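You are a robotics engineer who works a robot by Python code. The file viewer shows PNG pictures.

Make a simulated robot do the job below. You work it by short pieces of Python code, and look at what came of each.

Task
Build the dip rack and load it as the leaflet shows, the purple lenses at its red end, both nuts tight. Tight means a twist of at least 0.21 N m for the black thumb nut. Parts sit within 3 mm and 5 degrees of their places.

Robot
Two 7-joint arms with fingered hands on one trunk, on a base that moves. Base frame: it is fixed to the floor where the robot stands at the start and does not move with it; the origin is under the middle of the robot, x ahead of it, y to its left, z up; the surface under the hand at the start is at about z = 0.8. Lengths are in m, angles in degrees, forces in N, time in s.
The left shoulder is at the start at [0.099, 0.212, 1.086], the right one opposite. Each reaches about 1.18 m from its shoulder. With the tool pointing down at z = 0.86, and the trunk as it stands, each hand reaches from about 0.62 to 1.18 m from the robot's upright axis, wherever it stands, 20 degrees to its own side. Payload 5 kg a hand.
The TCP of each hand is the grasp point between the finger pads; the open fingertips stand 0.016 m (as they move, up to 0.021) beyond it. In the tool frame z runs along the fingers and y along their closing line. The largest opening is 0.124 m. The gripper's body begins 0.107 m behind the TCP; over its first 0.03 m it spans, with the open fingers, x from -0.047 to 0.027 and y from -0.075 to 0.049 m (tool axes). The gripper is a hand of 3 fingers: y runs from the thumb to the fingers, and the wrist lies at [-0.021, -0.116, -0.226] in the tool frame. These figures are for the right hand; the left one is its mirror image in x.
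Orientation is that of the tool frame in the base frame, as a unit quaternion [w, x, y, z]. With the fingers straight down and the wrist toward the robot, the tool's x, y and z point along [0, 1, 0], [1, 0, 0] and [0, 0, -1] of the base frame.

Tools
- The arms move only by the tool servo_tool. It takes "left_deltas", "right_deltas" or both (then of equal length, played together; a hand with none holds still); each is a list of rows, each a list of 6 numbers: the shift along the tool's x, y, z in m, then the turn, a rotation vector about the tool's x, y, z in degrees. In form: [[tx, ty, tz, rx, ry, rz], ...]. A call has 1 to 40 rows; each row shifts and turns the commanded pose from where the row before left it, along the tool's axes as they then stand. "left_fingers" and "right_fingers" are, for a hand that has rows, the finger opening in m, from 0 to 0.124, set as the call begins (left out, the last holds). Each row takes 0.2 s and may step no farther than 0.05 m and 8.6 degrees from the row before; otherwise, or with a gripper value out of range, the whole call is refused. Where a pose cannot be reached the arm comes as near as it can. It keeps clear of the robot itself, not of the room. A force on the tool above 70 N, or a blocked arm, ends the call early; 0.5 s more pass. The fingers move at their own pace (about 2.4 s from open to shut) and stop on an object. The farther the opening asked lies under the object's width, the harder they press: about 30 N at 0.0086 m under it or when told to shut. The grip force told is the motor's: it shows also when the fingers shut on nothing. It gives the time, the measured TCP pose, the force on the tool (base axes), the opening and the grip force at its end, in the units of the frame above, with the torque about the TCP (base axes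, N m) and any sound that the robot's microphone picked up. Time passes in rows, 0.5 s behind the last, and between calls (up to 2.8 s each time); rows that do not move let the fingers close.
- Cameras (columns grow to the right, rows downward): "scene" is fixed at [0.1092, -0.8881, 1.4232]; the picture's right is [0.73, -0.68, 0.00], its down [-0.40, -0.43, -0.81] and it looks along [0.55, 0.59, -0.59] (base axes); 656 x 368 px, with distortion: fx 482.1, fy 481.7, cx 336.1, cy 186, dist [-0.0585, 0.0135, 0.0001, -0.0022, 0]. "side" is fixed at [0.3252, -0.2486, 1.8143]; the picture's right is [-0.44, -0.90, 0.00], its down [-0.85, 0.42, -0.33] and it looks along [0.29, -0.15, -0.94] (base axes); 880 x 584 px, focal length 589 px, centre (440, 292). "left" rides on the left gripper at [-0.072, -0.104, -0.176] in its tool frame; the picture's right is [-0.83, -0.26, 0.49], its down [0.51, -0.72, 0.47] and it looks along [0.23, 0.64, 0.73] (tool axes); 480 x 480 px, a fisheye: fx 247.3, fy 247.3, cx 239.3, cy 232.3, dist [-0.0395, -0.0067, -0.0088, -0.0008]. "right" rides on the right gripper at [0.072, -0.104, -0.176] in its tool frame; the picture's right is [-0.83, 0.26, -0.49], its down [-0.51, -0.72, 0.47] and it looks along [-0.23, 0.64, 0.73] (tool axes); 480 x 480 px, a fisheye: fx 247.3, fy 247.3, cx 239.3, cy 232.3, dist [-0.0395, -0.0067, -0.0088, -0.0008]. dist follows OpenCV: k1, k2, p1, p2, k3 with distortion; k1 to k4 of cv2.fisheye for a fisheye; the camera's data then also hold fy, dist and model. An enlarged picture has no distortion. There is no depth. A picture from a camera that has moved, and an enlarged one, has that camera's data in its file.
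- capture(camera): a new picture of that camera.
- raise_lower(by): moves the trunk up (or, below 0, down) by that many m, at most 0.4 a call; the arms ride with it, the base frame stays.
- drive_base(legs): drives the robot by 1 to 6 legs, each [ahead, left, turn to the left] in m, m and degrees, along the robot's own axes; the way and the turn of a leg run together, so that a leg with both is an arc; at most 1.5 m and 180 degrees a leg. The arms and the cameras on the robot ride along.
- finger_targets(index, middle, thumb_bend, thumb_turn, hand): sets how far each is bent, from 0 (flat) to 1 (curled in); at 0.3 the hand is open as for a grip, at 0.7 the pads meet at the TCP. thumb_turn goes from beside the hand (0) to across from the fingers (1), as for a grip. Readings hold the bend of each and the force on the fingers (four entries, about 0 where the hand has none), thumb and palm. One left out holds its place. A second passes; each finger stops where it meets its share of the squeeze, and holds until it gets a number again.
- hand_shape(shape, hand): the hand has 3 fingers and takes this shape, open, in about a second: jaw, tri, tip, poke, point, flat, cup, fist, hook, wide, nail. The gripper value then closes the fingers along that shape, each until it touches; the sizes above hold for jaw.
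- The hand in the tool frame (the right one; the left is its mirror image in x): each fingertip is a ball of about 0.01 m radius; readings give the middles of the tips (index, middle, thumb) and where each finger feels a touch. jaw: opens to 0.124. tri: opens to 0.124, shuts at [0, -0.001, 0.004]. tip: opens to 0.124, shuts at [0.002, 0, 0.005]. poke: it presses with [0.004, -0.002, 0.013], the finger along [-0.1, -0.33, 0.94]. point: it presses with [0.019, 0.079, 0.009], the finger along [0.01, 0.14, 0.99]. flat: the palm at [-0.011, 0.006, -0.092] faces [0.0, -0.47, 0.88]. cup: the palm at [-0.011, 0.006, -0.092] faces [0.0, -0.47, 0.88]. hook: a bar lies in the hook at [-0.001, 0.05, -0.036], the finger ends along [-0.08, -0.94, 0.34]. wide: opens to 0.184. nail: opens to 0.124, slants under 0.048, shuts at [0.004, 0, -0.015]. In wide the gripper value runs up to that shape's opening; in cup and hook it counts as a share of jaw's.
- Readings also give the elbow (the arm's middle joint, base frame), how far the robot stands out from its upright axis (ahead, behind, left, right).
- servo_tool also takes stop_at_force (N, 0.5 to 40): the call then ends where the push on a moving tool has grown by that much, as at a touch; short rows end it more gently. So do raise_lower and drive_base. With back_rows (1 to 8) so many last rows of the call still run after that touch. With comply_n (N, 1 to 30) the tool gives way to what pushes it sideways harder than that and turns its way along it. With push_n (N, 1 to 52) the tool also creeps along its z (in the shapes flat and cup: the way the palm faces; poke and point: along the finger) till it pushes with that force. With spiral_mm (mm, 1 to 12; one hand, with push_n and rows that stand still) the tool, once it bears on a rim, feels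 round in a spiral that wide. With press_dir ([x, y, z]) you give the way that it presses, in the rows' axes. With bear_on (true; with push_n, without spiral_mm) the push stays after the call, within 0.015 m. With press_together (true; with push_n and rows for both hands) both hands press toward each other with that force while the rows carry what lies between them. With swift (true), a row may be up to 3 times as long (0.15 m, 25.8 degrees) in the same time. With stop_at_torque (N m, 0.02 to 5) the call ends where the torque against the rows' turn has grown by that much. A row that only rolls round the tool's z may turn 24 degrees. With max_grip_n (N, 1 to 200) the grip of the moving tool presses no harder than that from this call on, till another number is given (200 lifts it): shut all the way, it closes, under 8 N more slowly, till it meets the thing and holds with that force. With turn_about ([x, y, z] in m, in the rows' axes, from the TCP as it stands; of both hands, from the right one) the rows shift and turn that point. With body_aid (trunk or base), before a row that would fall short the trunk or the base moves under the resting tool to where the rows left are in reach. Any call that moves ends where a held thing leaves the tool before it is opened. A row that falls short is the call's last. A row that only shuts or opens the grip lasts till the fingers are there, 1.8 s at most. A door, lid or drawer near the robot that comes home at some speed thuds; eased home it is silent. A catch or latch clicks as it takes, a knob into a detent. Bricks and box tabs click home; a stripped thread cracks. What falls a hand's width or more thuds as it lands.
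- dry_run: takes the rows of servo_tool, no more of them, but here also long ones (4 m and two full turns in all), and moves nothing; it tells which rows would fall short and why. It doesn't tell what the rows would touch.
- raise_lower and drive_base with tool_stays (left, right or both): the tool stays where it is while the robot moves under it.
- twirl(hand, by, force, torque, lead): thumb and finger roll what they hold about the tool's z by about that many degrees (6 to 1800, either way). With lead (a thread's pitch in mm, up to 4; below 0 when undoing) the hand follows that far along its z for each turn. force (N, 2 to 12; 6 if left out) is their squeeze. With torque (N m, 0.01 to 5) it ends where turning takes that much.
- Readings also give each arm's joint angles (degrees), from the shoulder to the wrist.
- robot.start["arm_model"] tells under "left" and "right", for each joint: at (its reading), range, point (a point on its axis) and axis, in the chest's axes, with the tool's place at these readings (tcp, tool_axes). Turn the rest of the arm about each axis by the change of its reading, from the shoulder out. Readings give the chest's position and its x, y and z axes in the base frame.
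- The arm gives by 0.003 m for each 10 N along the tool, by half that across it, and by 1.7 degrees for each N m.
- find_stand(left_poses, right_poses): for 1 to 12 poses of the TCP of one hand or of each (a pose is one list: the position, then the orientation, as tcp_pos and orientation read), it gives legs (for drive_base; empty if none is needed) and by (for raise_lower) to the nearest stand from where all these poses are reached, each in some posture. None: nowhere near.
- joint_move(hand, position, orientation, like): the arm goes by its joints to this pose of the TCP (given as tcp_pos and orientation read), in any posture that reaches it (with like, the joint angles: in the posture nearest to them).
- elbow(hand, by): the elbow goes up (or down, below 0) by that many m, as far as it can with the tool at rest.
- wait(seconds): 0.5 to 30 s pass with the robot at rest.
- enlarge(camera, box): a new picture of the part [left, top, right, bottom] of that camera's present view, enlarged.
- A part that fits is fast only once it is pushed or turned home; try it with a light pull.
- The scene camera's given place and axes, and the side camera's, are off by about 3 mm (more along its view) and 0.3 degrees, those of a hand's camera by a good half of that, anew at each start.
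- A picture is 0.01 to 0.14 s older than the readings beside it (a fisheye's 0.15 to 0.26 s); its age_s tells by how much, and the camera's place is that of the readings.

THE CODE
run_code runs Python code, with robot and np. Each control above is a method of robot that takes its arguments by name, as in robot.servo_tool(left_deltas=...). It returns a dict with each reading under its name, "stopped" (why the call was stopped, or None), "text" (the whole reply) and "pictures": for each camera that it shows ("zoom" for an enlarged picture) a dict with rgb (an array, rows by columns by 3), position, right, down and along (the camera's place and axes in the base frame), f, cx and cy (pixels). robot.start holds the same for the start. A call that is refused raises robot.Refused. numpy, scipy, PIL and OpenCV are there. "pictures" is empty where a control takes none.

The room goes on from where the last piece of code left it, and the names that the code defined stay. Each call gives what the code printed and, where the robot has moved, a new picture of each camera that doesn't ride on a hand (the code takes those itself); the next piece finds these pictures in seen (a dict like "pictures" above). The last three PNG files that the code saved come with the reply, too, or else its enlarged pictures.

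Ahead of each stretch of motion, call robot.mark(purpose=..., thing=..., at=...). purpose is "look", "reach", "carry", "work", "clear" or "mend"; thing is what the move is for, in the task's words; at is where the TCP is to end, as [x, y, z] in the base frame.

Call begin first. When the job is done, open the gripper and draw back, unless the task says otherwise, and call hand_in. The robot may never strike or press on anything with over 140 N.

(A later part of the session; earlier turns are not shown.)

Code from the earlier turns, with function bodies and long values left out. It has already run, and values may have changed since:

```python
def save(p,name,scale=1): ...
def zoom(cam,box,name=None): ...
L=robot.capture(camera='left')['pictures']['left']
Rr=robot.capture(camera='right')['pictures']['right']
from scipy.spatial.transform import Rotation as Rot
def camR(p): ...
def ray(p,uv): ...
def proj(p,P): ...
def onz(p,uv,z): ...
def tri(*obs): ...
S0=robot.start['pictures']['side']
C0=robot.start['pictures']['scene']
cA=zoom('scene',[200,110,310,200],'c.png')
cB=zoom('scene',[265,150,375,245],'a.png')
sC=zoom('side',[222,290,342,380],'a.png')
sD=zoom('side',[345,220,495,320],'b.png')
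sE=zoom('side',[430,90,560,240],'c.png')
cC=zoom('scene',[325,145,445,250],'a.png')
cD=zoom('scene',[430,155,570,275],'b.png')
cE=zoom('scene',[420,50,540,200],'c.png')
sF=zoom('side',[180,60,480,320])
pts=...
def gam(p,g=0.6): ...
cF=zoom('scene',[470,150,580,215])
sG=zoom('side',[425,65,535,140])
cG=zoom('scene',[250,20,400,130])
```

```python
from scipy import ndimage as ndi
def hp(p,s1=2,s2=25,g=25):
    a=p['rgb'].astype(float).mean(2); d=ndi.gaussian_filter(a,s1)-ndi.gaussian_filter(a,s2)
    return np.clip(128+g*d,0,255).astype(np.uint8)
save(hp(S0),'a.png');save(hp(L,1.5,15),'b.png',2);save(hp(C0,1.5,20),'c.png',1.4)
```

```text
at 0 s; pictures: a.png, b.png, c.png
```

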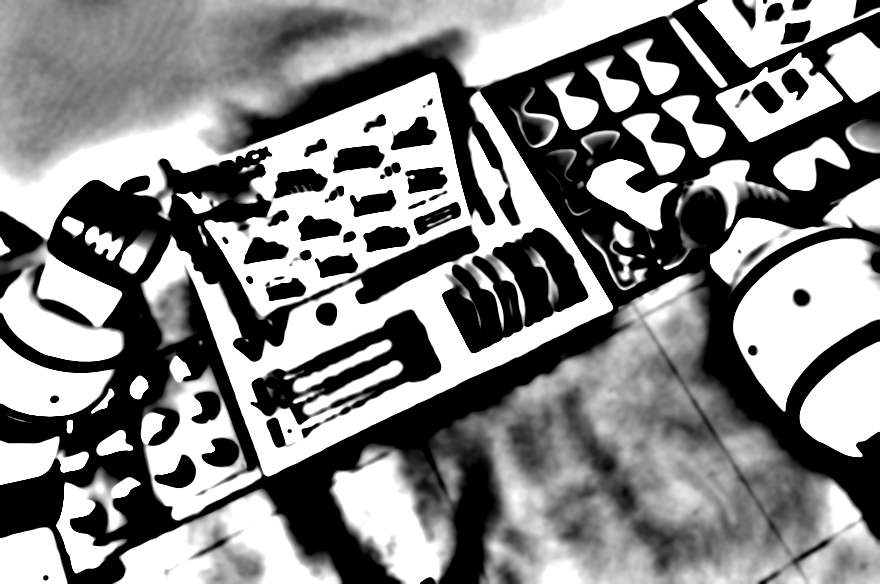

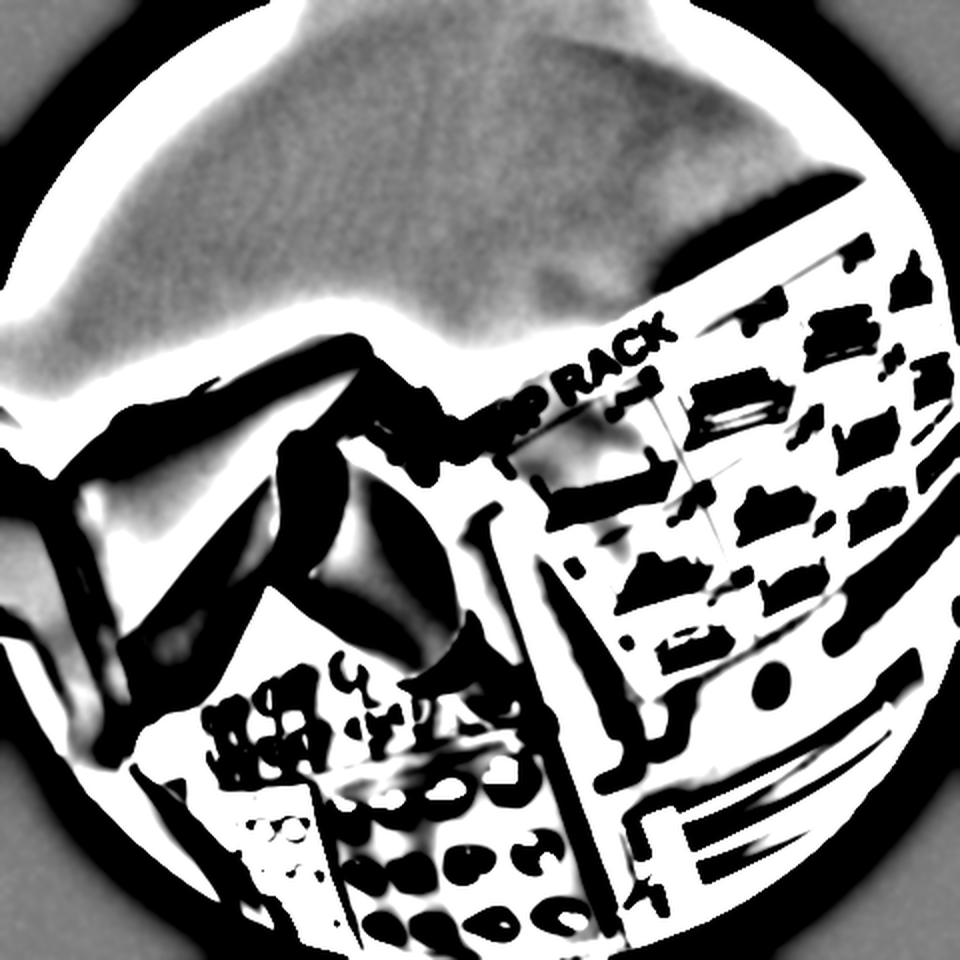

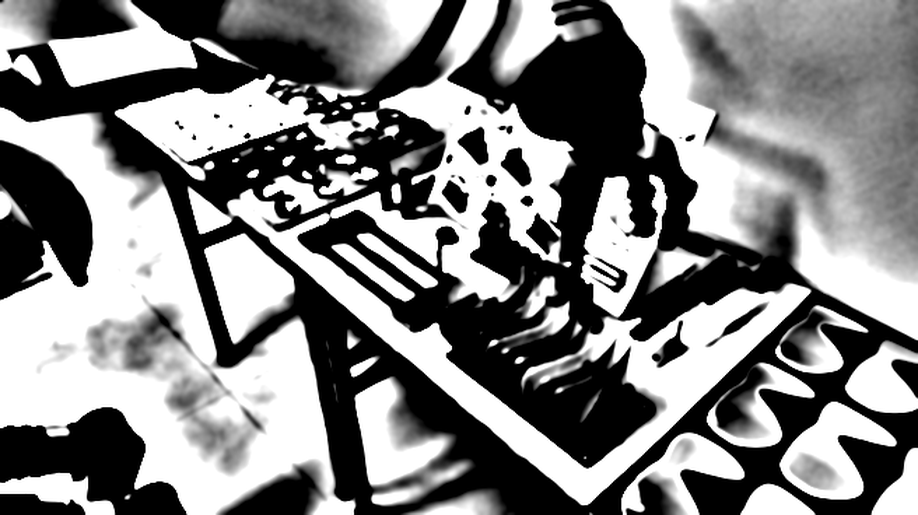

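```python
print(tri((S0,(462,33)),(C0,(590,120))))
print(tri((S0,(235,42)),(L,(268,19))))
print(tri((S0,(255,112)),(L,(330,140))))
for x in (1.0,1.05,1.1,1.15,1.2):
    def onx(p,uv,x):
        o,d=ray(p,uv);return o+d*(x-o[0])/d[0]
    P=onx(S0,(462,33),x);Q=onx(S0,(235,42),x)
    print(x,P,proj(C0,P)*1.4,Q,proj(L,Q)*2)
save(gam(zoom('side',[0,180,110,290])),'a.png')
save(gam(robot.enlarge(camera='left',box=[0,170,160,400])['pictures']['zoom']),'b.png')
```

```text
(array([ 0.9968, -0.6267,  0.9955]), [np.float64(6.37), np.float64(6.37)])
(array([ 0.9252, -0.255 ,  1.2188]), [np.float64(3.07), np.float64(3.07)])
(array([ 0.9357, -0.2492,  1.0494]), [np.float64(14.98), np.float64(14.98)])
1.0 [ 1.     -0.6265  0.9836] [[819.7532 177.3938]] [ 1.     -0.2588  1.1421] [[556.6947 126.8906]]
1.05 [ 1.05   -0.6545  0.922 ] [[840.7346 210.7767]] [ 1.05   -0.2595  1.0923] [[559.0473 165.8627]]
1.1 [ 1.1    -0.6825  0.8605] [[859.5589 240.9342]] [ 1.1    -0.2603  1.0425] [[560.4383 194.846 ]]
1.15 [ 1.15   -0.7105  0.7989] [[876.531  268.2897]] [ 1.15   -0.261   0.9927] [[561.3134 217.0318]]
1.2 [ 1.2    -0.7385  0.7374] [[891.9043 293.2007]] [ 1.2    -0.2618  0.9429] [[561.8921 234.4696]]
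at 0 s; pictures: a.png, b.png
```

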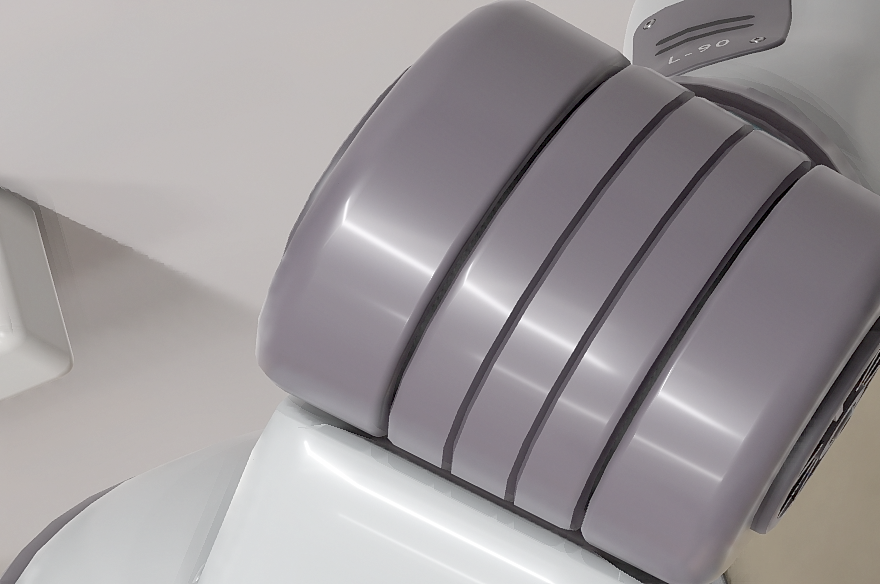

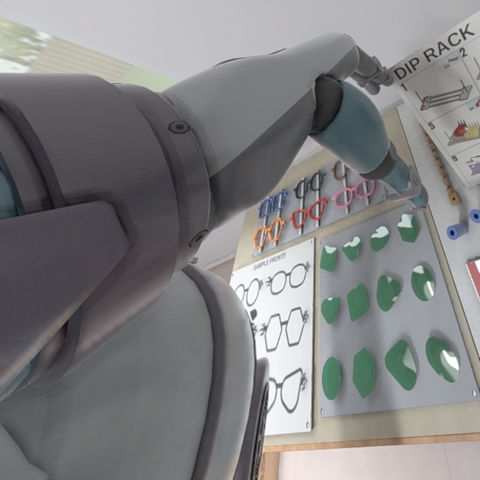

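```python
s1=zoom('side',[435,255,535,355]);save(gam(s1,0.7),'a.png',1.3)
s2=zoom('side',[500,220,600,320]);save(gam(s2,0.7),'b.png',1.3)
c1=zoom('scene',[370,230,480,335]);save(gam(c1,0.55),'c.png',1.8)
```

```text
at 0 s; pictures: a.png, b.png, c.png
```

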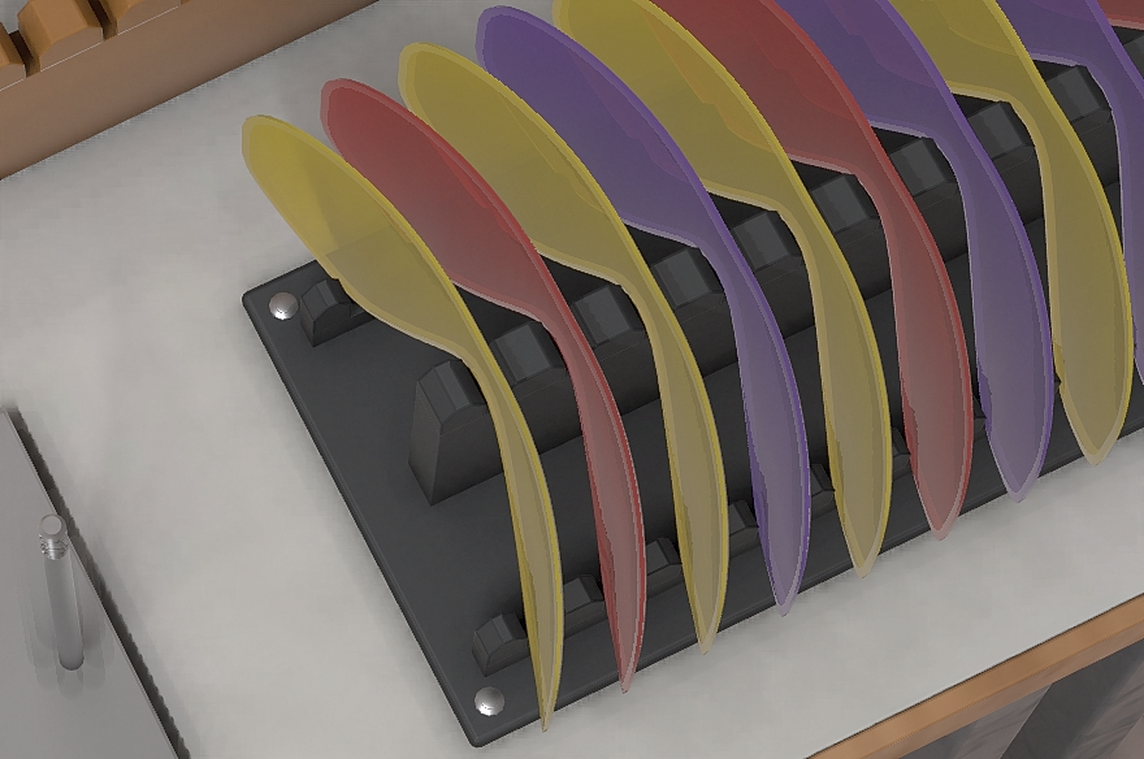

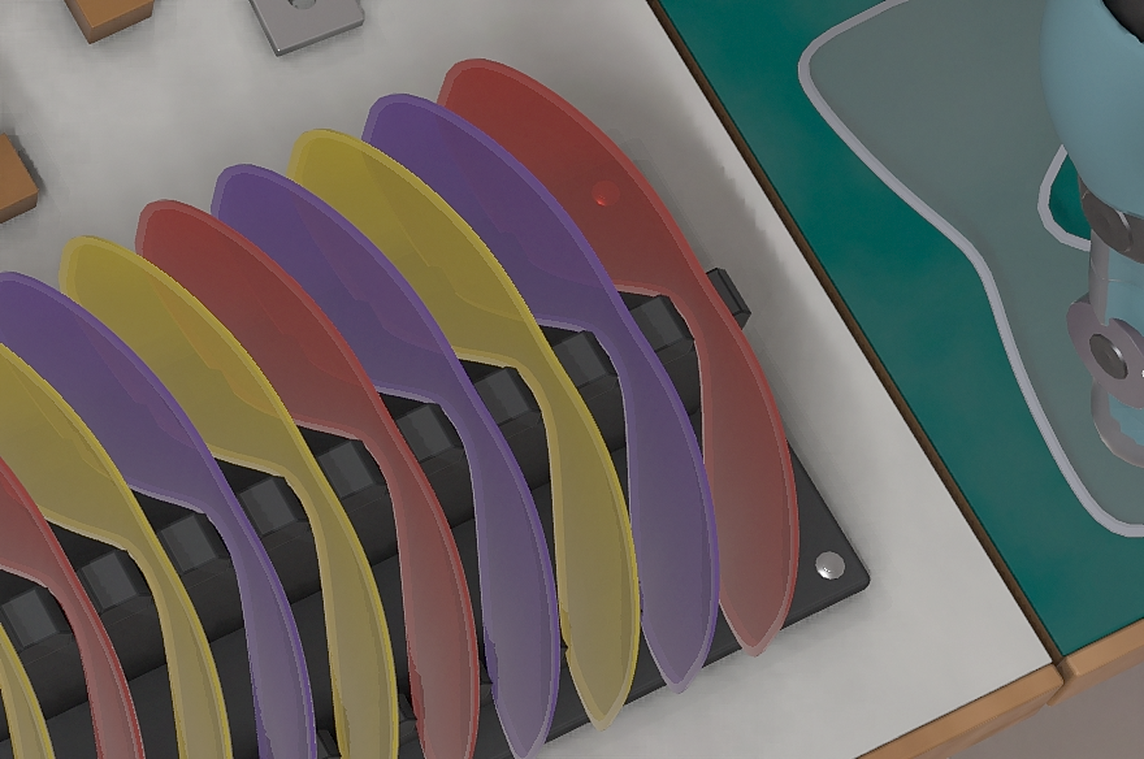

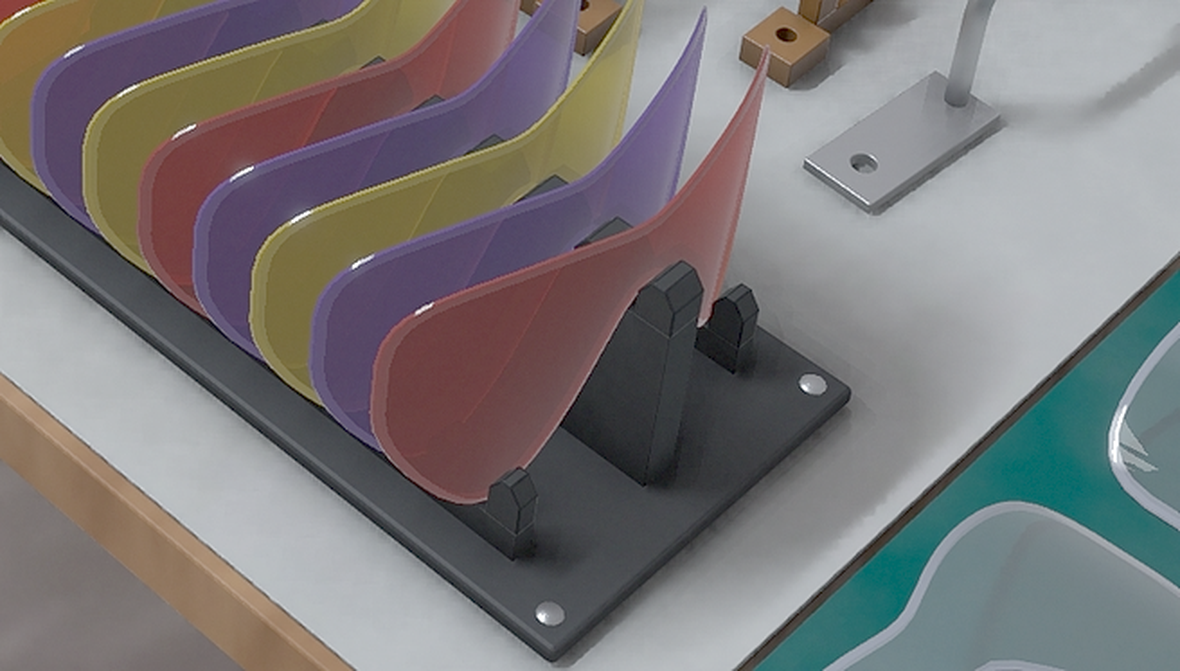

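```python
def up(pts,s): return (np.array(pts,float)+0.5)/s-0.5
side_top=up([(455,63),(478,60),(505,68),(545,89),(585,119),(620,153),(655,196),(685,240),(710,282),(727,308),(750,342),(772,386),(789,438),(798,495),(798,550),(791,600),(778,632),(757,655)],1.3)
scene_top=up([(768,47),(752,74),(735,103),(715,135),(695,168),(676,194),(658,213),(635,228),(600,239),(550,253),(500,271),(460,288),(425,304),(400,321),(383,343),(373,380),(372,420)],1.8)
def dens(P,n=600):
    d=np.r_[0,np.cumsum(np.linalg.norm(np.diff(P,axis=0),axis=1))];t=np.linspace(0,d[-1],n)
    return np.stack([np.interp(t,d,P[:,0]),np.interp(t,d,P[:,1])],1)
D=dens(scene_top)
rs=[ray(c1,q) for q in D]
for q in side_top:
    o,d=ray(s2,q)
    e=np.array([np.dot(o2-o,np.cross(d,d2))/np.linalg.norm(np.cross(d,d2)) for o2,d2 in rs])
    idx=np.where(np.diff(np.sign(e))!=0)[0]
    print([tri((s2,q),(c1,D[i]))[0] for i in idx])
print('screws',tri((s2,up((830,565),1.3)),(c1,up((549,613),1.8))),tri((s2,up((605,193),1.3)),(c1,up((813,384),1.8))))
print('screws L',onz(s1,up((283,305),1.3),0.82),onz(s1,up((489,701),1.3),0.82))
print('plate corner',tri((s2,up((870,579),1.3)),(c1,up((552,647),1.8))))
print('end tooth top',tri((s2,up((723,268),1.3)),(c1,up((695,273),1.8))))
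```

```text
[array([ 0.6447, -0.589 ,  0.8912])]
[array([ 0.6409, -0.5918,  0.8974])]
[array([ 0.635 , -0.5946,  0.9016])]
[array([ 0.6252, -0.5986,  0.9057])]
[array([ 0.6143, -0.6022,  0.9073])]
[array([ 0.6038, -0.6052,  0.9071])]
[array([ 0.592 , -0.6078,  0.9046])]
[array([ 0.5808, -0.6096,  0.9017])]
[array([ 0.57  , -0.6099,  0.9005])]
[array([ 0.5627, -0.6097,  0.9016])]
[array([ 0.5526, -0.6088,  0.9049])]
[array([ 0.5409, -0.6066,  0.9079])]
[array([ 0.5286, -0.6032,  0.9091])]
[array([ 0.5167, -0.5988,  0.9078])]
[array([ 0.5066, -0.5937,  0.9041])]
[array([ 0.4991, -0.5897,  0.8955])]
[array([ 0.4967, -0.5886,  0.8815])]
[]
screws (array([ 0.5178, -0.6316,  0.818 ]), [np.float64(0.67), np.float64(0.67)]) (array([ 0.6243, -0.6321,  0.8183]), [np.float64(1.01), np.float64(1.01)])
screws L [ 0.6242 -0.4106  0.82  ] [ 0.518 -0.41   0.82 ]
plate corner (array([ 0.5106, -0.6383,  0.8179]), [np.float64(0.71), np.float64(0.71)])
end tooth top (array([ 0.576 , -0.6205,  0.8853]), [np.float64(0.45), np.float64(0.45)])
at 0 s; pictures: none, as the robot has not moved
```

```python
h1=zoom('scene',[380,90,510,225]);save(gam(h1,0.6),'a.png',1.8)
h2=zoom('side',[555,145,695,295]);save(gam(h2,0.7),'b.png',1.4)
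h3=robot.enlarge(camera='right',box=[180,160,360,390])['pictures']['zoom'];save(gam(h3,0.7),'c.png',2)
print({k:v for k,v in h3.items() if k!='rgb'})
```

```text
{'position': array([ 0.4419, -0.5339,  1.231 ]), 'right': array([ 0.2616, -0.8297,  0.4932]), 'down': array([-0.7209, -0.5077, -0.4718]), 'along': array([ 0.6418, -0.2322, -0.7309]), 'f': 398.5, 'cx': 165.8, 'cy': 133.1, 'age_s': 0.209}
at 0 s; pictures: a.png, b.png, c.png
```

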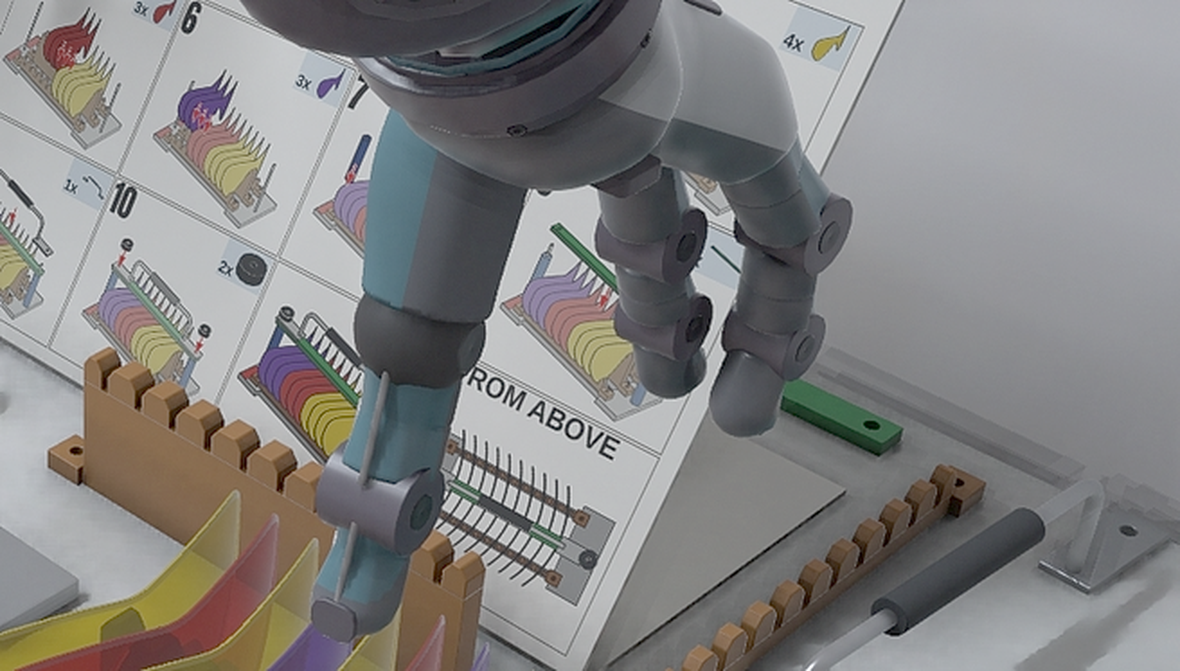

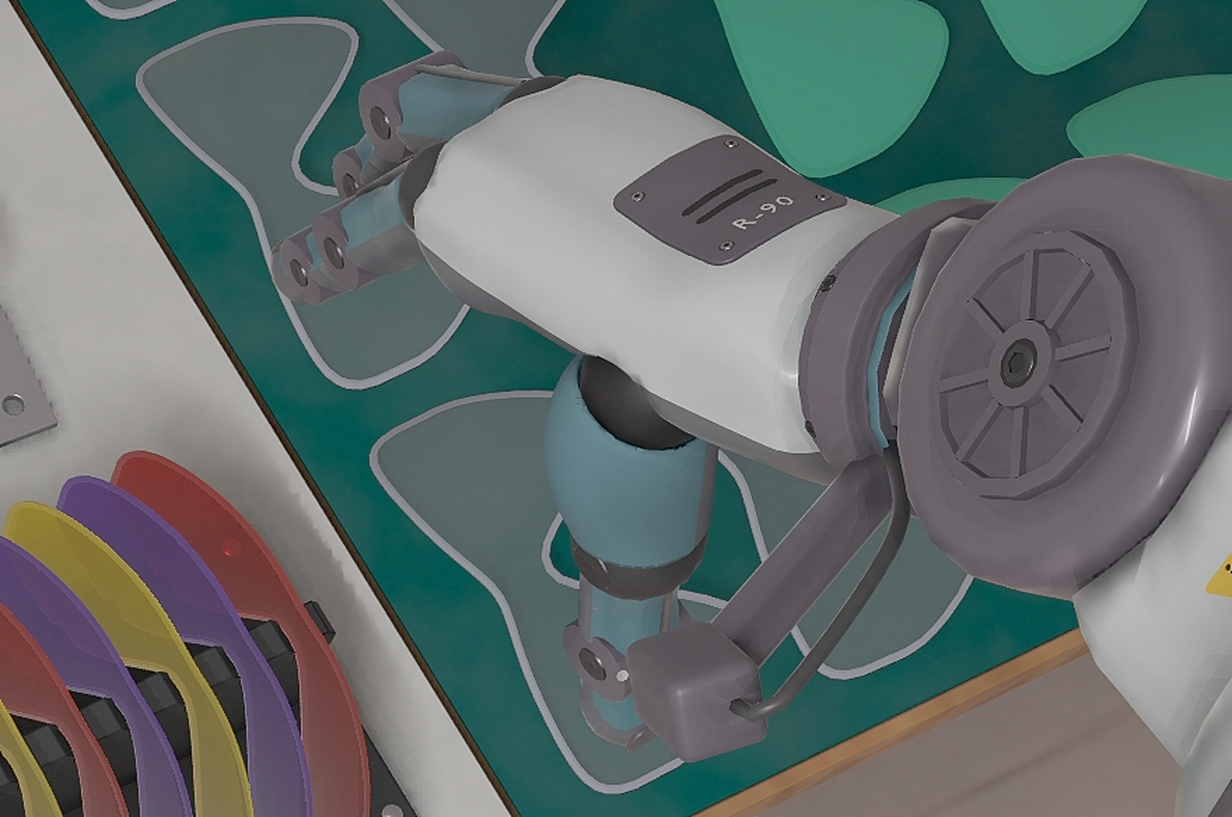

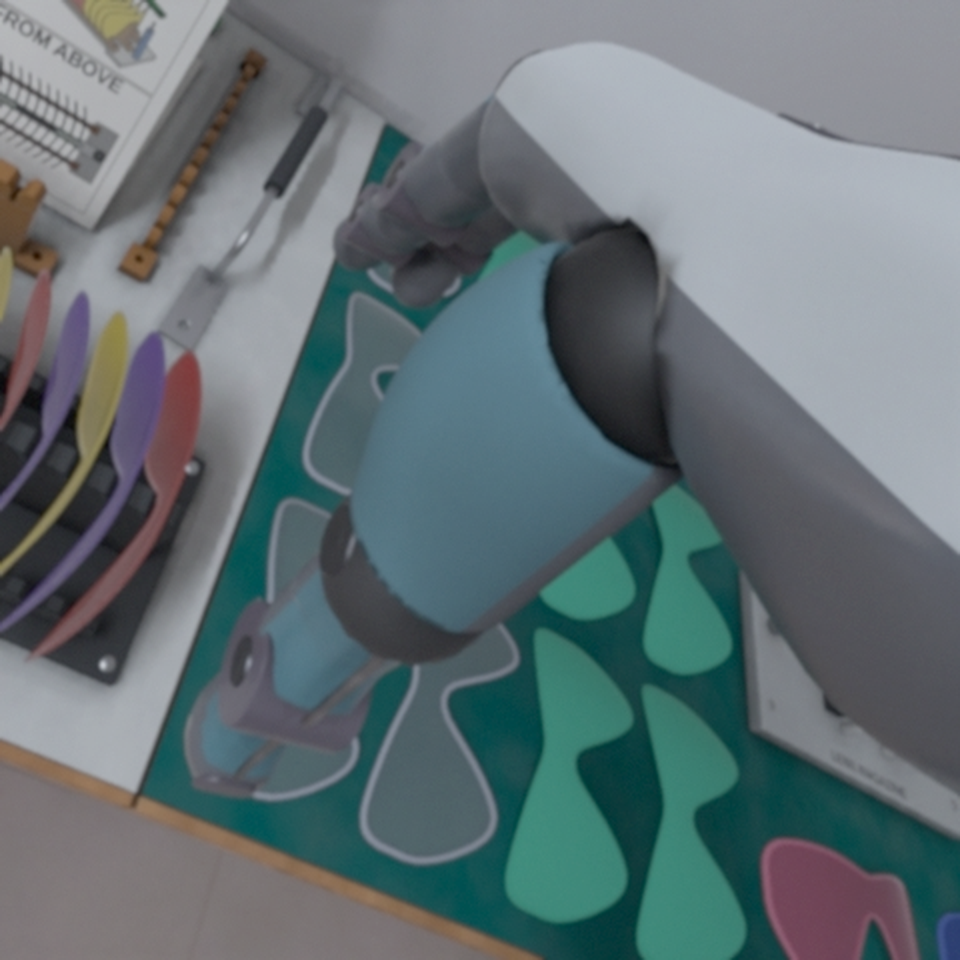

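```python
def quatR(q): return Rot.from_quat([q[1],q[2],q[3],q[0]]).as_matrix()
def Rquat(R):
    q=Rot.from_matrix(R).as_quat(); q=np.r_[q[3],q[:3]]; return (q if q[0]>=0 else -q)
st=robot.start
p0=np.array(st['right_tcp_pos']);R0=quatR(st['right_orientation'])
def tl(P): return R0.T@(P-p0)
def pair(a,b,w):
    # cap seen by side at +x tool, cap seen by scene at -x tool, w apart
    hs=dict(h2);hc=dict(h1)
    hs['position']=np.array(h2['position'])-R0[:,0]*w/2;hc['position']=np.array(h1['position'])+R0[:,0]*w/2
    X,e=tri((hs,up(a,1.4)),(hc,up(b,1.8)));return tl(X),e
for w in (0.022,0.026):
  print(w)
  print('idx PIP',pair((335,252),(687,243),w));print('idx DIP',pair((298,268),(697,327),w))
  print('mid PIP',pair((380,122),(829,238),w));print('mid DIP',pair((345,182),(805,343),w))
  print('th IP',pair((592,662),(425,510),w+0.004));print('th MCP',pair((597,572),(475,347),w+0.006))
for k,t in enumerate(st['right_fingertips']):
    P=p0+R0@np.array(t);print(k,(proj(h1,P)+.5)*1.8,(proj(h2,P)+.5)*1.4,proj(h3,P)*2)
```

```text
0.022
idx PIP (array([ 0.0121,  0.0514, -0.053 ]), [np.float64(1.12), np.float64(1.12)])
idx DIP (array([ 0.0099,  0.062 , -0.0239]), [np.float64(0.3), np.float64(0.3)])
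mid PIP (array([-0.0146,  0.0761, -0.0565]), [np.float64(0.5), np.float64(0.5)])
mid DIP (array([-0.0139,  0.0783, -0.0231]), [np.float64(0.09), np.float64(0.09)])
th IP (array([ 0.0019, -0.0657, -0.0322]), [np.float64(0.88), np.float64(0.88)])
th MCP (array([ 0.0048, -0.0538, -0.071 ]), [np.float64(2.62), np.float64(2.62)])
0.026
idx PIP (array([ 0.012 ,  0.0496, -0.0552]), [np.float64(0.01), np.float64(0.01)])
idx DIP (array([ 0.0099,  0.0602, -0.0263]), [np.float64(0.8), np.float64(0.8)])
mid PIP (array([-0.0145,  0.0743, -0.0586]), [np.float64(0.63), np.float64(0.63)])
mid DIP (array([-0.0138,  0.0764, -0.0255]), [np.float64(1.21), np.float64(1.21)])
th IP (array([ 0.0018, -0.0671, -0.0346]), [np.float64(0.16), np.float64(0.16)])
th MCP (array([ 0.0046, -0.0552, -0.0732]), [np.float64(1.54), np.float64(1.54)])
0 [[665.1495 384.262 ]] [[294.9431 275.8532]] [[358.3673 242.2969]]
1 [[749.4866 425.086 ]] [[381.1038 233.7036]] [[426.0511 283.6034]]
2 [[359.5672 613.9931]] [[620.4043 704.1976]] [[243.0717 744.8827]]
at 0 s; pictures: none, as the robot has not moved
```

```python
AM=st['arm_model']
def fk_chest(hand,q):
    m=AM[hand];R=np.eye(3);t=np.zeros(3);pts=[];axs=[]
    for i in range(7):
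        a=np.array(m['axis'][i]);a=a/np.linalg.norm(a);p=np.array(m['point'][i])
        pts.append(R@p+t);axs.append(R@a)
        Ri=Rot.from_rotvec(a*np.radians(q[i]-m['at'][i])).as_matrix()
        t=R@(p-Ri@p)+t;R=R@Ri
    return R@np.array(m['tcp'])+t,R@np.array(m['tool_axes']).T,np.array(pts),np.array(axs)
def chest(rd): return np.array(rd['chest position']),np.array(rd['chest axes']).T
def fk(hand,q,ch):
    c,Rc=ch;p,R,pts,axs=fk_chest(hand,q);return c+Rc@p,Rc@R,c+pts@Rc.T,axs@Rc.T
ch0=chest(st)
for h in('left','right'):
    p,R,pts,axs=fk(h,st[h+'_joint angles'],ch0);print(p,st[h+'_tcp_pos']);print(pts)
def Rdown(yaw=0,lean=0,side=0):
    """yaw: tool y turned from +x to the left; lean>0: hand leans to the thumb/wrist side (about tool x); side: about tool y"""
    R=Rot.from_euler('z',yaw,degrees=True).as_matrix()@np.array([[0,1,0],[1,0,0],[0,0,-1.]]).T
    return R@Rot.from_euler('x',-lean,degrees=True).as_matrix()@Rot.from_euler('y',side,degrees=True).as_matrix()
print(Rdown(0,20))
def pose(p,R): return [float(x) for x in np.r_[p,Rquat(R)]]
RP=[pose((0.692,-0.3875,0.865),Rdown(0)),pose((0.57,-0.19,0.875),Rdown(0)),pose((0.526,-0.184,0.84),Rdown(0)),pose((0.87,-0.548,0.826),Rdown(90)),
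    pose((0.57,-0.61,0.9),Rdown(90)),pose((0.57,-0.1,0.9),Rdown(90)),pose((0.57,-0.1,1.0),Rdown(90)),pose((0.95,-0.52,0.82),Rdown(0,20)),pose((0.84,-0.6,0.865),Rdown(90))]
LP=[pose((0.835,-0.068,0.826),Rdown(-90,15)),pose((0.526,-0.184,0.84),Rdown(0,10)),pose((0.676,-0.063,0.88),Rdown(0)),pose((0.57,-0.053,0.93),Rdown(0)),pose((0.965,-0.15,0.82),Rdown(-90,15,-20))]
print(robot.find_stand(left_poses=LP,right_poses=RP)['text'])
print(robot.find_stand(right_poses=RP)['text'])
print(robot.dry_run(right_deltas=[[0.22,0.148,0.1,0,0,0],[0,0,0.09,0,0,0],[0.2,-0.12,-0.05,0,0,0]])['text'])
```

```text
[ 0.7886 -0.0909  1.0778] [0.7884, -0.0914, 1.0786]
[[ 0.0985  0.1281  1.0856]
 [ 0.0985  0.2119  1.0856]
 [ 0.2381  0.2339  1.06  ]
 [ 0.5719  0.2585  1.0233]
 [ 0.6283  0.1557  1.1098]
 [ 0.6728 -0.0697  1.3033]
 [ 0.7058 -0.0696  1.2594]]
[ 0.5448 -0.6071  1.054 ] [0.544, -0.6072, 1.0548]
[[ 0.0985 -0.1278  1.0856]
 [ 0.0985 -0.2115  1.0856]
 [ 0.076  -0.2904  1.2034]
 [ 0.0535 -0.4925  1.4718]
 [ 0.1782 -0.5533  1.4269]
 [ 0.4288 -0.6283  1.2794]
 [ 0.462  -0.6283  1.2355]]
[[ 0.      0.9397  0.342 ]
 [ 1.      0.      0.    ]
 [ 0.      0.342  -0.9397]]
legs: None
by: None
legs: [[0.15, -0.225, 0.0]]
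by: 0.2
right hand would fall short: row 1, 2, 3 (row 1: joint 2, 7 at its end (1 is at the shoulder); short by 0.132 m and 1.0 degrees; another posture of the arm reaches the last pose; with body_aid the robot looks for a place from which the rows are in reach)
right fingertips at the last pose, as now bent (base frame): [[0.644, -0.178, 0.911], [0.645, -0.203, 0.91], [0.501, -0.187, 0.913]]
at 0 s; pictures: scene, side
```

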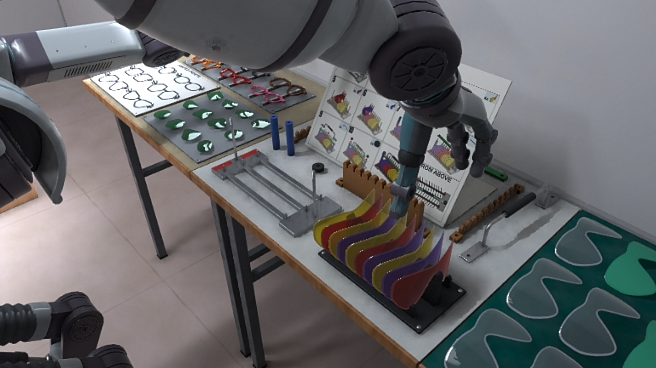

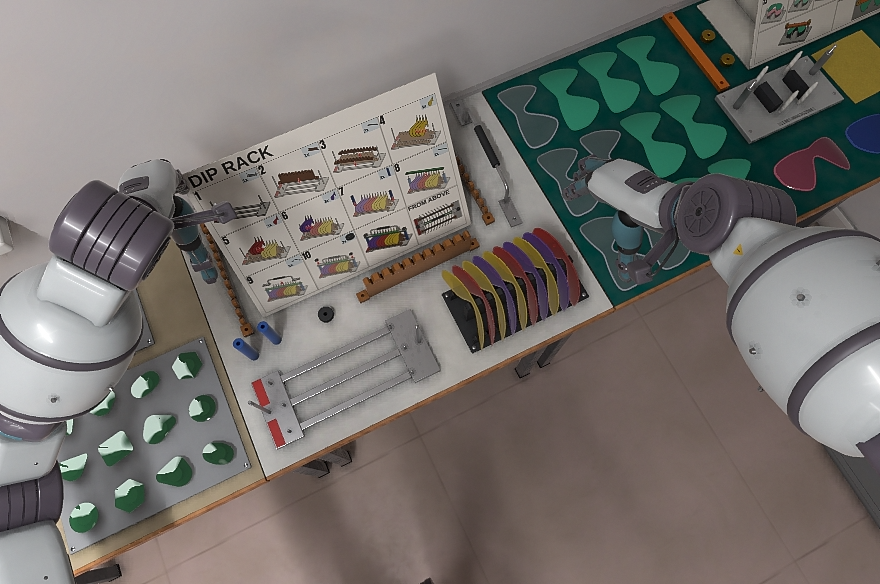

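```python
from scipy.optimize import least_squares
LIM=np.array(AM['right']['range'],float)
def rotm(a,th):
    a=a/np.linalg.norm(a);K=np.array([[0,-a[2],a[1]],[a[2],0,-a[0]],[-a[1],a[0],0]]);return np.eye(3)+np.sin(th)*K+(1-np.cos(th))*K@K
def sub1(a,u,v):
    u=u-a*(a@u);v=v-a*(a@v);return np.arctan2(a@np.cross(u,v),u@v)
def dec3(R,a1,a2,a3):
    # R=R(a1,t1)R(a2,t2)R(a3,t3)
    v=R@a3;c=a1@a2;al=(c*(a2@a3)-a1@v)/(c*c-1);be=(c*(a1@v)-a2@a3)/(c*c-1);n=np.cross(a1,a2)
    g2=(1-al*al-be*be-2*al*be*c)/(n@n)
    if g2<0: return []
    out=[]
    for s in(1,-1):
        z=al*a1+be*a2+s*np.sqrt(g2)*n;t2=sub1(a2,a3,z);t1=sub1(a1,z,v)
        R3=(rotm(a1,t1)@rotm(a2,t2)).T@R;u=np.cross(a3,a2);t3=sub1(a3,u,R3@u);out.append(np.array([t1,t2,t3]))
    return out
def frame(u,v):
    u=u/np.linalg.norm(u);v=v-u*(u@v);v/=np.linalg.norm(v);return np.stack([u,v,np.cross(u,v)],1)
def ik_all(hand,p,R,ch,psis=np.arange(-180,180,5)):
    m=AM[hand];A=np.array(m['axis']);A=A/np.linalg.norm(A,axis=1)[:,None];P=np.array(m['point']);q0=np.array(m['at'])
    c,Rc=ch;p=Rc.T@(np.array(p)-c);R=Rc.T@R
    T0=np.array(m['tool_axes']).T;u_,s_,v_=np.linalg.svd(T0);T0=u_@v_
    S,E,W=P[1],P[3],P[5];Rt=R@T0.T;Wt=p+Rt@(W-np.array(m['tcp']))
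    d=np.linalg.norm(Wt-S);l1=np.linalg.norm(E-S);l2=np.linalg.norm(W-E)
    if d>l1+l2-1e-4: return []
    th=np.pi-np.arccos((l1*l1+l2*l2-d*d)/(2*l1*l2));th0=np.arccos((E-S)@(W-E)/l1/l2)
    R4=rotm(A[3],th-th0);W1=E+R4@(W-E);F0=frame(W1-S,E-S);out=[]
    n=(Wt-S)/d;dn=Rc.T@np.array([0,0,-1.]);sg=1 if hand=='right' else -1
    for ps in psis:
        e=rotm(n,sg*np.radians(-ps))@dn;Rs=frame(n,e)@F0.T
        for a in dec3(Rs,A[0],A[1],A[2]):
            for b in dec3((Rs@R4).T@Rt,A[4],A[5],A[6]):
                q=q0+np.degrees(np.r_[a,th-th0,b]);q=(q+180)%360-180
                mg=np.min(np.minimum(q-LIM[:,0],LIM[:,1]-q))
                if mg>-0.5: out.append((ps,q,mg,c+Rc@(S+Rs@(E-S))))
    return out
for h in('right','left'):
    s=ik_all(h,st[h+'_tcp_pos'],quatR(st[h+'_orientation']),ch0,np.arange(-180,180,20))
    for x in s: print(h,x[0],x[1].round(0),round(x[2]),x[3].round(2))
```

```text
right -120 [ 162.   -6.   94.  113.  -87.  -86. -108.] 8 [ 0.49 -0.2   1.36]
right -120 [162.  -6.  94. 113.  93.  86.  72.] 8 [ 0.49 -0.2   1.36]
right -100 [ 146.   -5.   81.  113.  -77. -103. -105.] 12 [ 0.55 -0.2   1.25]
right -100 [146.  -5.  81. 113. 103. 103.  75.] 12 [ 0.55 -0.2   1.25]
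right 40 [  47.   68.   38.  113.   75. -106.    9.] 9 [ 0.16 -0.66  0.93]
right 40 [  47.   68.   38.  113. -105.  106. -171.] 1 [ 0.16 -0.66  0.93]
right 60 [  3.  78.  68. 113.  85. -89.  12.] 26 [ 0.07 -0.69  1.02]
right 60 [   3.   78.   68.  113.  -95.   89. -168.] 4 [ 0.07 -0.69  1.02]
right 80 [110. 105. -52. 113.  96. -72.  12.] 31 [ 0.01 -0.68  1.13]
right 80 [ 110.  105.  -52.  113.  -84.   72. -168.] 4 [ 0.01 -0.68  1.13]
right 100 [ 79. 117. -35. 113. 107. -55.   8.] 30 [-0.01 -0.65  1.25]
right 100 [  79.  117.  -35.  113.  -73.   55. -172.] 0 [-0.01 -0.65  1.25]
right 120 [ 62. 130. -33. 113. 125. -40.  -2.] 17 [-0.01 -0.59  1.36]
right 140 [ 50. 144. -36. 113. 154. -28. -26.] 3 [ 0.04 -0.51  1.45]
right 140 [ 50. 144. -36. 113. -26.  28. 154.] 3 [ 0.04 -0.51  1.45]
left 60 [ 120.   12.  -54.   95.   46. -112.   60.] 3 [0.57 0.28 1.05]
left 60 [ 120.   12.  -54.   95. -134.  112. -120.] 3 [0.57 0.28 1.05]
left 80 [133.  18. -72.  95.  62. -99.  70.] 16 [0.56 0.33 1.15]
left 80 [ 133.   18.  -72.   95. -118.   99. -110.] 16 [0.56 0.33 1.15]
left 100 [148.  20. -91.  95.  75. -85.  75.] 22 [0.53 0.35 1.25]
left 100 [ 148.   20.  -91.   95. -105.   85. -105.] 22 [0.53 0.35 1.25]
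left 120 [ 162.   18. -110.   95.   87.  -70.   78.] 8 [0.48 0.33 1.35]
left 120 [ 162.   18. -110.   95.  -93.   70. -102.] 8 [0.48 0.33 1.35]
at 0 s; pictures: none, as the robot has not moved
```

```python
def shifted(ch,dx,dy,dz=0,yaw=0,pitch=0):
    c,Rc=ch;Rz=Rot.from_euler('z',yaw,degrees=True).as_matrix()
    return Rz@c+np.array([dx,dy,dz]),Rz@Rot.from_euler('y',pitch,degrees=True).as_matrix()@Rc
def rng(hand,P,ch,mmin=5):
    s=ik_all(hand,P[:3],quatR(P[3:]),ch,np.arange(0,150,10))
    s=[x for x in s if x[1][5]<0 and x[2]>=mmin]
    if not s: return '   none   '
    b=max(s,key=lambda x:x[2])
    return '%3d-%3d/%2d'%(min(x[0] for x in s),max(x[0] for x in s),b[2])
for dz in (0,0.15):
  for dx in(0,-0.1,-0.2):
    for dy in(-0.1,-0.25):
        ch=shifted(ch0,dx,dy,dz)
        print(dz,dx,dy,'R',' '.join(rng('right',P,ch) for P in RP))
        print('            L',' '.join(rng('left',P,ch) for P in LP))
```

```text
0 0 -0.1 R  40-140/18    none       none     40-120/28  60-120/30  40-120/21  40-120/23   0-140/55  50-120/27
            L  10-110/48    none     60-120/18    none       none   
0 0 -0.25 R  50-120/17  80-130/11  90-130/ 6  30-120/37  50-120/29  30-130/28  40-120/30   0-130/49  40-120/34
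            L  20-110/39    none     50-130/14    none       none   
0 -0.1 -0.1 R  20-130/33  60-120/15  60-120/ 9    none     60-120/29  30-130/36  40-110/38   0-130/65    none   
            L   0-100/41   0-140/15  40-130/33  70-120/17    none   
0 -0.1 -0.25 R  30-130/32  70-130/23  70-130/18   0-120/20  50-120/36  30-130/43  30-120/42   0-130/61  20-120/27
            L   0-100/33  50-130/ 5  30-120/29  60-130/14    none   
0 -0.2 -0.1 R   0-130/45  40-130/30  40-130/23    none     60-120/27  30-120/45  30-120/40   0-130/32    none   
            L    none      0-140/28   0-140/40  50-120/31    none   
0 -0.2 -0.25 R   0-130/43  50-140/34  50-140/31    none     50-120/36  20-130/42  30-130/41   0-130/44    none   
            L    none      0-130/19   0-130/42  40-130/29    none   
0.15 0 -0.1 R   0-140/21   0-120/ 5    none     10-120/32  50-130/37  20-130/22  30-120/20   0-140/62  30-120/31
            L   0-110/52   0-140/10   0-130/21  60-130/ 5    none   
0.15 0 -0.25 R   0-120/20   0-140/14   0-140/11  10-120/43  40-130/31  10-140/29  30-130/28   0-130/56  30-120/41
            L   0-110/43    none      0-130/17    none       none   
0.15 -0.1 -0.1 R   0-140/36   0-130/18   0-120/14    none     50-130/35  20-130/37  30-130/36   0-130/57    none   
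            L   0-100/39   0-140/20   0-130/35  40-130/18    none   
0.15 -0.1 -0.25 R   0-130/35   0-140/26   0-140/22    none     40-130/45  10-130/44  20-130/43   0-130/59   0-120/25
            L   0-100/34   0-120/11   0-120/32  20-130/15    none   
0.15 -0.2 -0.1 R   0-130/53   0-130/32   0-130/28    none     40-120/32  10-130/52  20-130/48    none       none   
            L    none      0-140/33   0-130/47   0-130/32    none   
0.15 -0.2 -0.25 R   0-130/52   0-140/40   0-140/35    none     40-120/42   0-130/42  10-130/43   0-140/30    none   
            L    none      0-130/24   0-130/48   0-130/29    none
at 0 s; pictures: none, as the robot has not moved
```

```python
for uv in [(828,450),(878,520),(835,455)]:
    print(uv,[onz(S0,uv,z) for z in (0,0.3,0.6)])
for uv in [(225,477),(250,474),(305,470),(312,415),(290,470)]:
    print('R',uv,[onz(Rr,uv,z) for z in (0,0.3,0.6)])
print(tri((S0,(828,450)),(Rr,(224,476))))
save(gam(zoom('side',[720,380,880,584])),'a.png');save(gam(zoom('scene',[0,200,300,368])),'b.png')
print(onz(S0,(427,581),0.3),onz(C0,(80,300),0.3),onz(C0,(100,350),0.3))
```

```text
(828, 450) [array([-0.0708, -1.3443,  0.    ]), array([-0.0053, -1.1631,  0.3   ]), array([ 0.0601, -0.9819,  0.6   ])]
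(878, 520) [array([-0.2905, -1.3487,  0.    ]), array([-0.1887, -1.1668,  0.3   ]), array([-0.0869, -0.9849,  0.6   ])]
(835, 455) [array([-0.0916, -1.3537,  0.    ]), array([-0.0227, -1.171 ,  0.3   ]), array([ 0.0462, -0.9883,  0.6   ])]
R (225, 477) [array([-0.0702, -1.3317,  0.    ]), array([ 0.0546, -1.1373,  0.3   ]), array([ 0.1794, -0.9428,  0.6   ])]
R (250, 474) [array([-0.0316, -1.49  ,  0.    ]), array([ 0.0838, -1.257 ,  0.3   ]), array([ 0.1992, -1.024 ,  0.6   ])]
R (305, 470) [array([-0.0259, -1.9602,  0.    ]), array([ 0.0881, -1.6126,  0.3   ]), array([ 0.2021, -1.265 ,  0.6   ])]
R (312, 415) [array([ 0.4727, -1.8424,  0.    ]), array([ 0.4652, -1.5235,  0.3   ]), array([ 0.4577, -1.2047,  0.6   ])]
R (290, 470) [array([-0.0068, -1.8055,  0.    ]), array([ 0.1026, -1.4956,  0.3   ]), array([ 0.2119, -1.1857,  0.6   ])]
(array([-0.0822, -1.3644, -0.0496]), [np.float64(8.51), np.float64(8.51)])
[ 0.173  -0.1394  0.3   ] [0.1908 0.34   0.3   ] [0.1676 0.1231 0.3   ]
at 0 s; pictures: a.png, b.png
```

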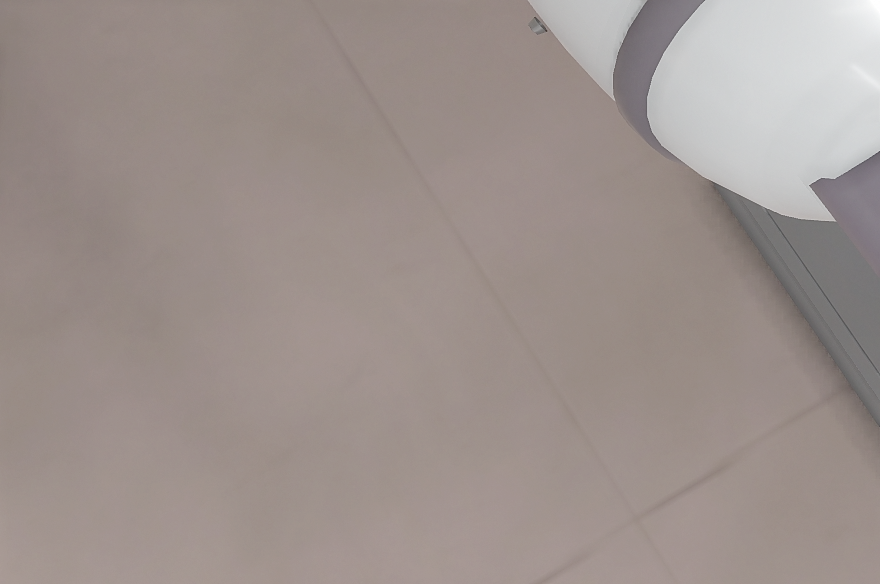

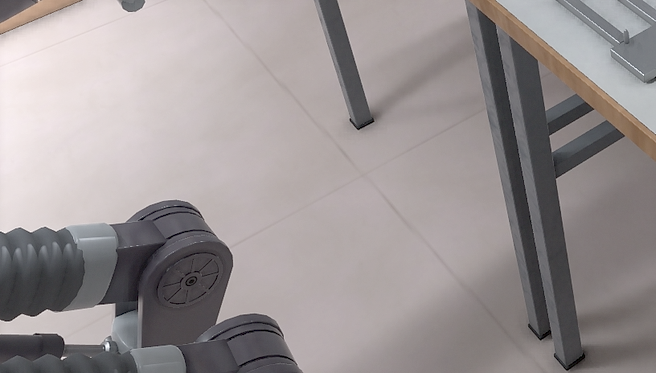

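```python
L0a=zoom('left',[280,330,470,475]);R0a=zoom('right',[0,140,120,280]);R0b=zoom('right',[60,200,220,360]);R0c=zoom('right',[150,140,270,270])
save(gam(L0a,0.8),'a.png',2);save(gam(R0c,0.8),'b.png',2)
cur=dict(st)
def upd(r,show=True):
    global cur
    cur={k:v for k,v in r.items() if k!='pictures'}
    if show: brief()
    return r
def brief(hands=('left','right')):
    r=cur
    print('t',r['t'],'stopped:',r['stopped'],'| base',r['robot x, y, heading'],'chest',r['chest position'],round(np.degrees(np.arcsin(-r['chest axes'][0][2])),1))
    for h in hands:
        print(h,r[h+'_tcp_pos'],r[h+'_orientation'],'F',r[h+'_contact_force'],'M',r[h+'_moment'],'gap',r[h+'_finger_gap'],'grip',r[h+'_finger_force'],r[h+'_shape'])
        print('    q',r[h+'_joint angles'],'elbow',r[h+'_elbow'])
robot.mark(purpose='reach',thing='tall comb',at=[0.692,-0.3875,0.868])
r=upd(robot.raise_lower(by=0.17,tool_stays='both'));print(r['text'])
```

```text
t 3.3 stopped: None | base [-0.0028, 0.0016, 0.3] chest [0.0508, -0.0004, 1.2599] 26.2
left [0.7902, -0.091, 1.0782] [0.0, 0.707, 0.707, 0.001] F [-0.5, 0.2, -0.2] M [-0.01, 0.0, 0.0] gap 0.1236 grip 0.1 jaw
    q [95.5, 13.4, -56.8, 96.1, 34.7, -102.4, 58.7] elbow [0.5177, 0.2935, 1.1011]
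right [0.5439, -0.6075, 1.0543] [0.0, 0.707, 0.707, 0.0] F [0.1, -0.7, 0.7] M [0.0, -0.02, 0.0] gap 0.1238 grip 0.1 jaw
    q [24.2, 135.8, -37.0, 115.6, -20.3, 8.8, 145.1] elbow [0.1086, -0.558, 1.5795]
t: 3.3
left_tcp_pos: [0.7902, -0.091, 1.0782]
left_orientation: [0.0, 0.707, 0.707, 0.001]
left_contact_force: [-0.5, 0.2, -0.2]
left_moment: [-0.01, 0.0, 0.0]
left_finger_gap: 0.1236
left_finger_force: 0.1
left_shape: jaw
left_bend: [0.3, 0.3, 0.3, 0.97]
left_finger forces: [0.1, 0.1, 0.1, 0.0, 0.1, 0.0]
left_fingertips: [[-0.0087, 0.0713, 0.0041], [0.0161, 0.0707, 0.005], [-0.0002, -0.0718, 0.0025]]
left_joint angles: [95.5, 13.4, -56.8, 96.1, 34.7, -102.4, 58.7]
left_elbow: [0.5177, 0.2935, 1.1011]
right_tcp_pos: [0.5439, -0.6075, 1.0543]
right_orientation: [0.0, 0.707, 0.707, 0.0]
right_contact_force: [0.1, -0.7, 0.7]
right_moment: [0.0, -0.02, 0.0]
right_finger_gap: 0.1238
right_finger_force: 0.1
right_shape: jaw
right_bend: [0.3, 0.3, 0.3, 0.97]
right_finger forces: [0.0, 0.0, 0.1, 0.0, 0.0, 0.1]
right_fingertips: [[0.0103, 0.0709, 0.004], [-0.0171, 0.0718, 0.0045], [-0.0007, -0.0722, 0.0016]]
right_joint angles: [24.2, 135.8, -37.0, 115.6, -20.3, 8.8, 145.1]
right_elbow: [0.1086, -0.558, 1.5795]
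trunk travel left (down, up): [-0.445, 0.118]
robot x, y, heading: [-0.0028, 0.0016, 0.3]
stands out: [0.885, 0.26, 0.378, 0.722]
chest position: [0.0508, -0.0004, 1.2599]
chest axes: [[0.8975, 0.0, -0.4411], [0.0, 1.0, 0.0], [0.4411, 0.0, 0.8975]]
at 3 s; pictures: scene, side, a.png, b.png
```

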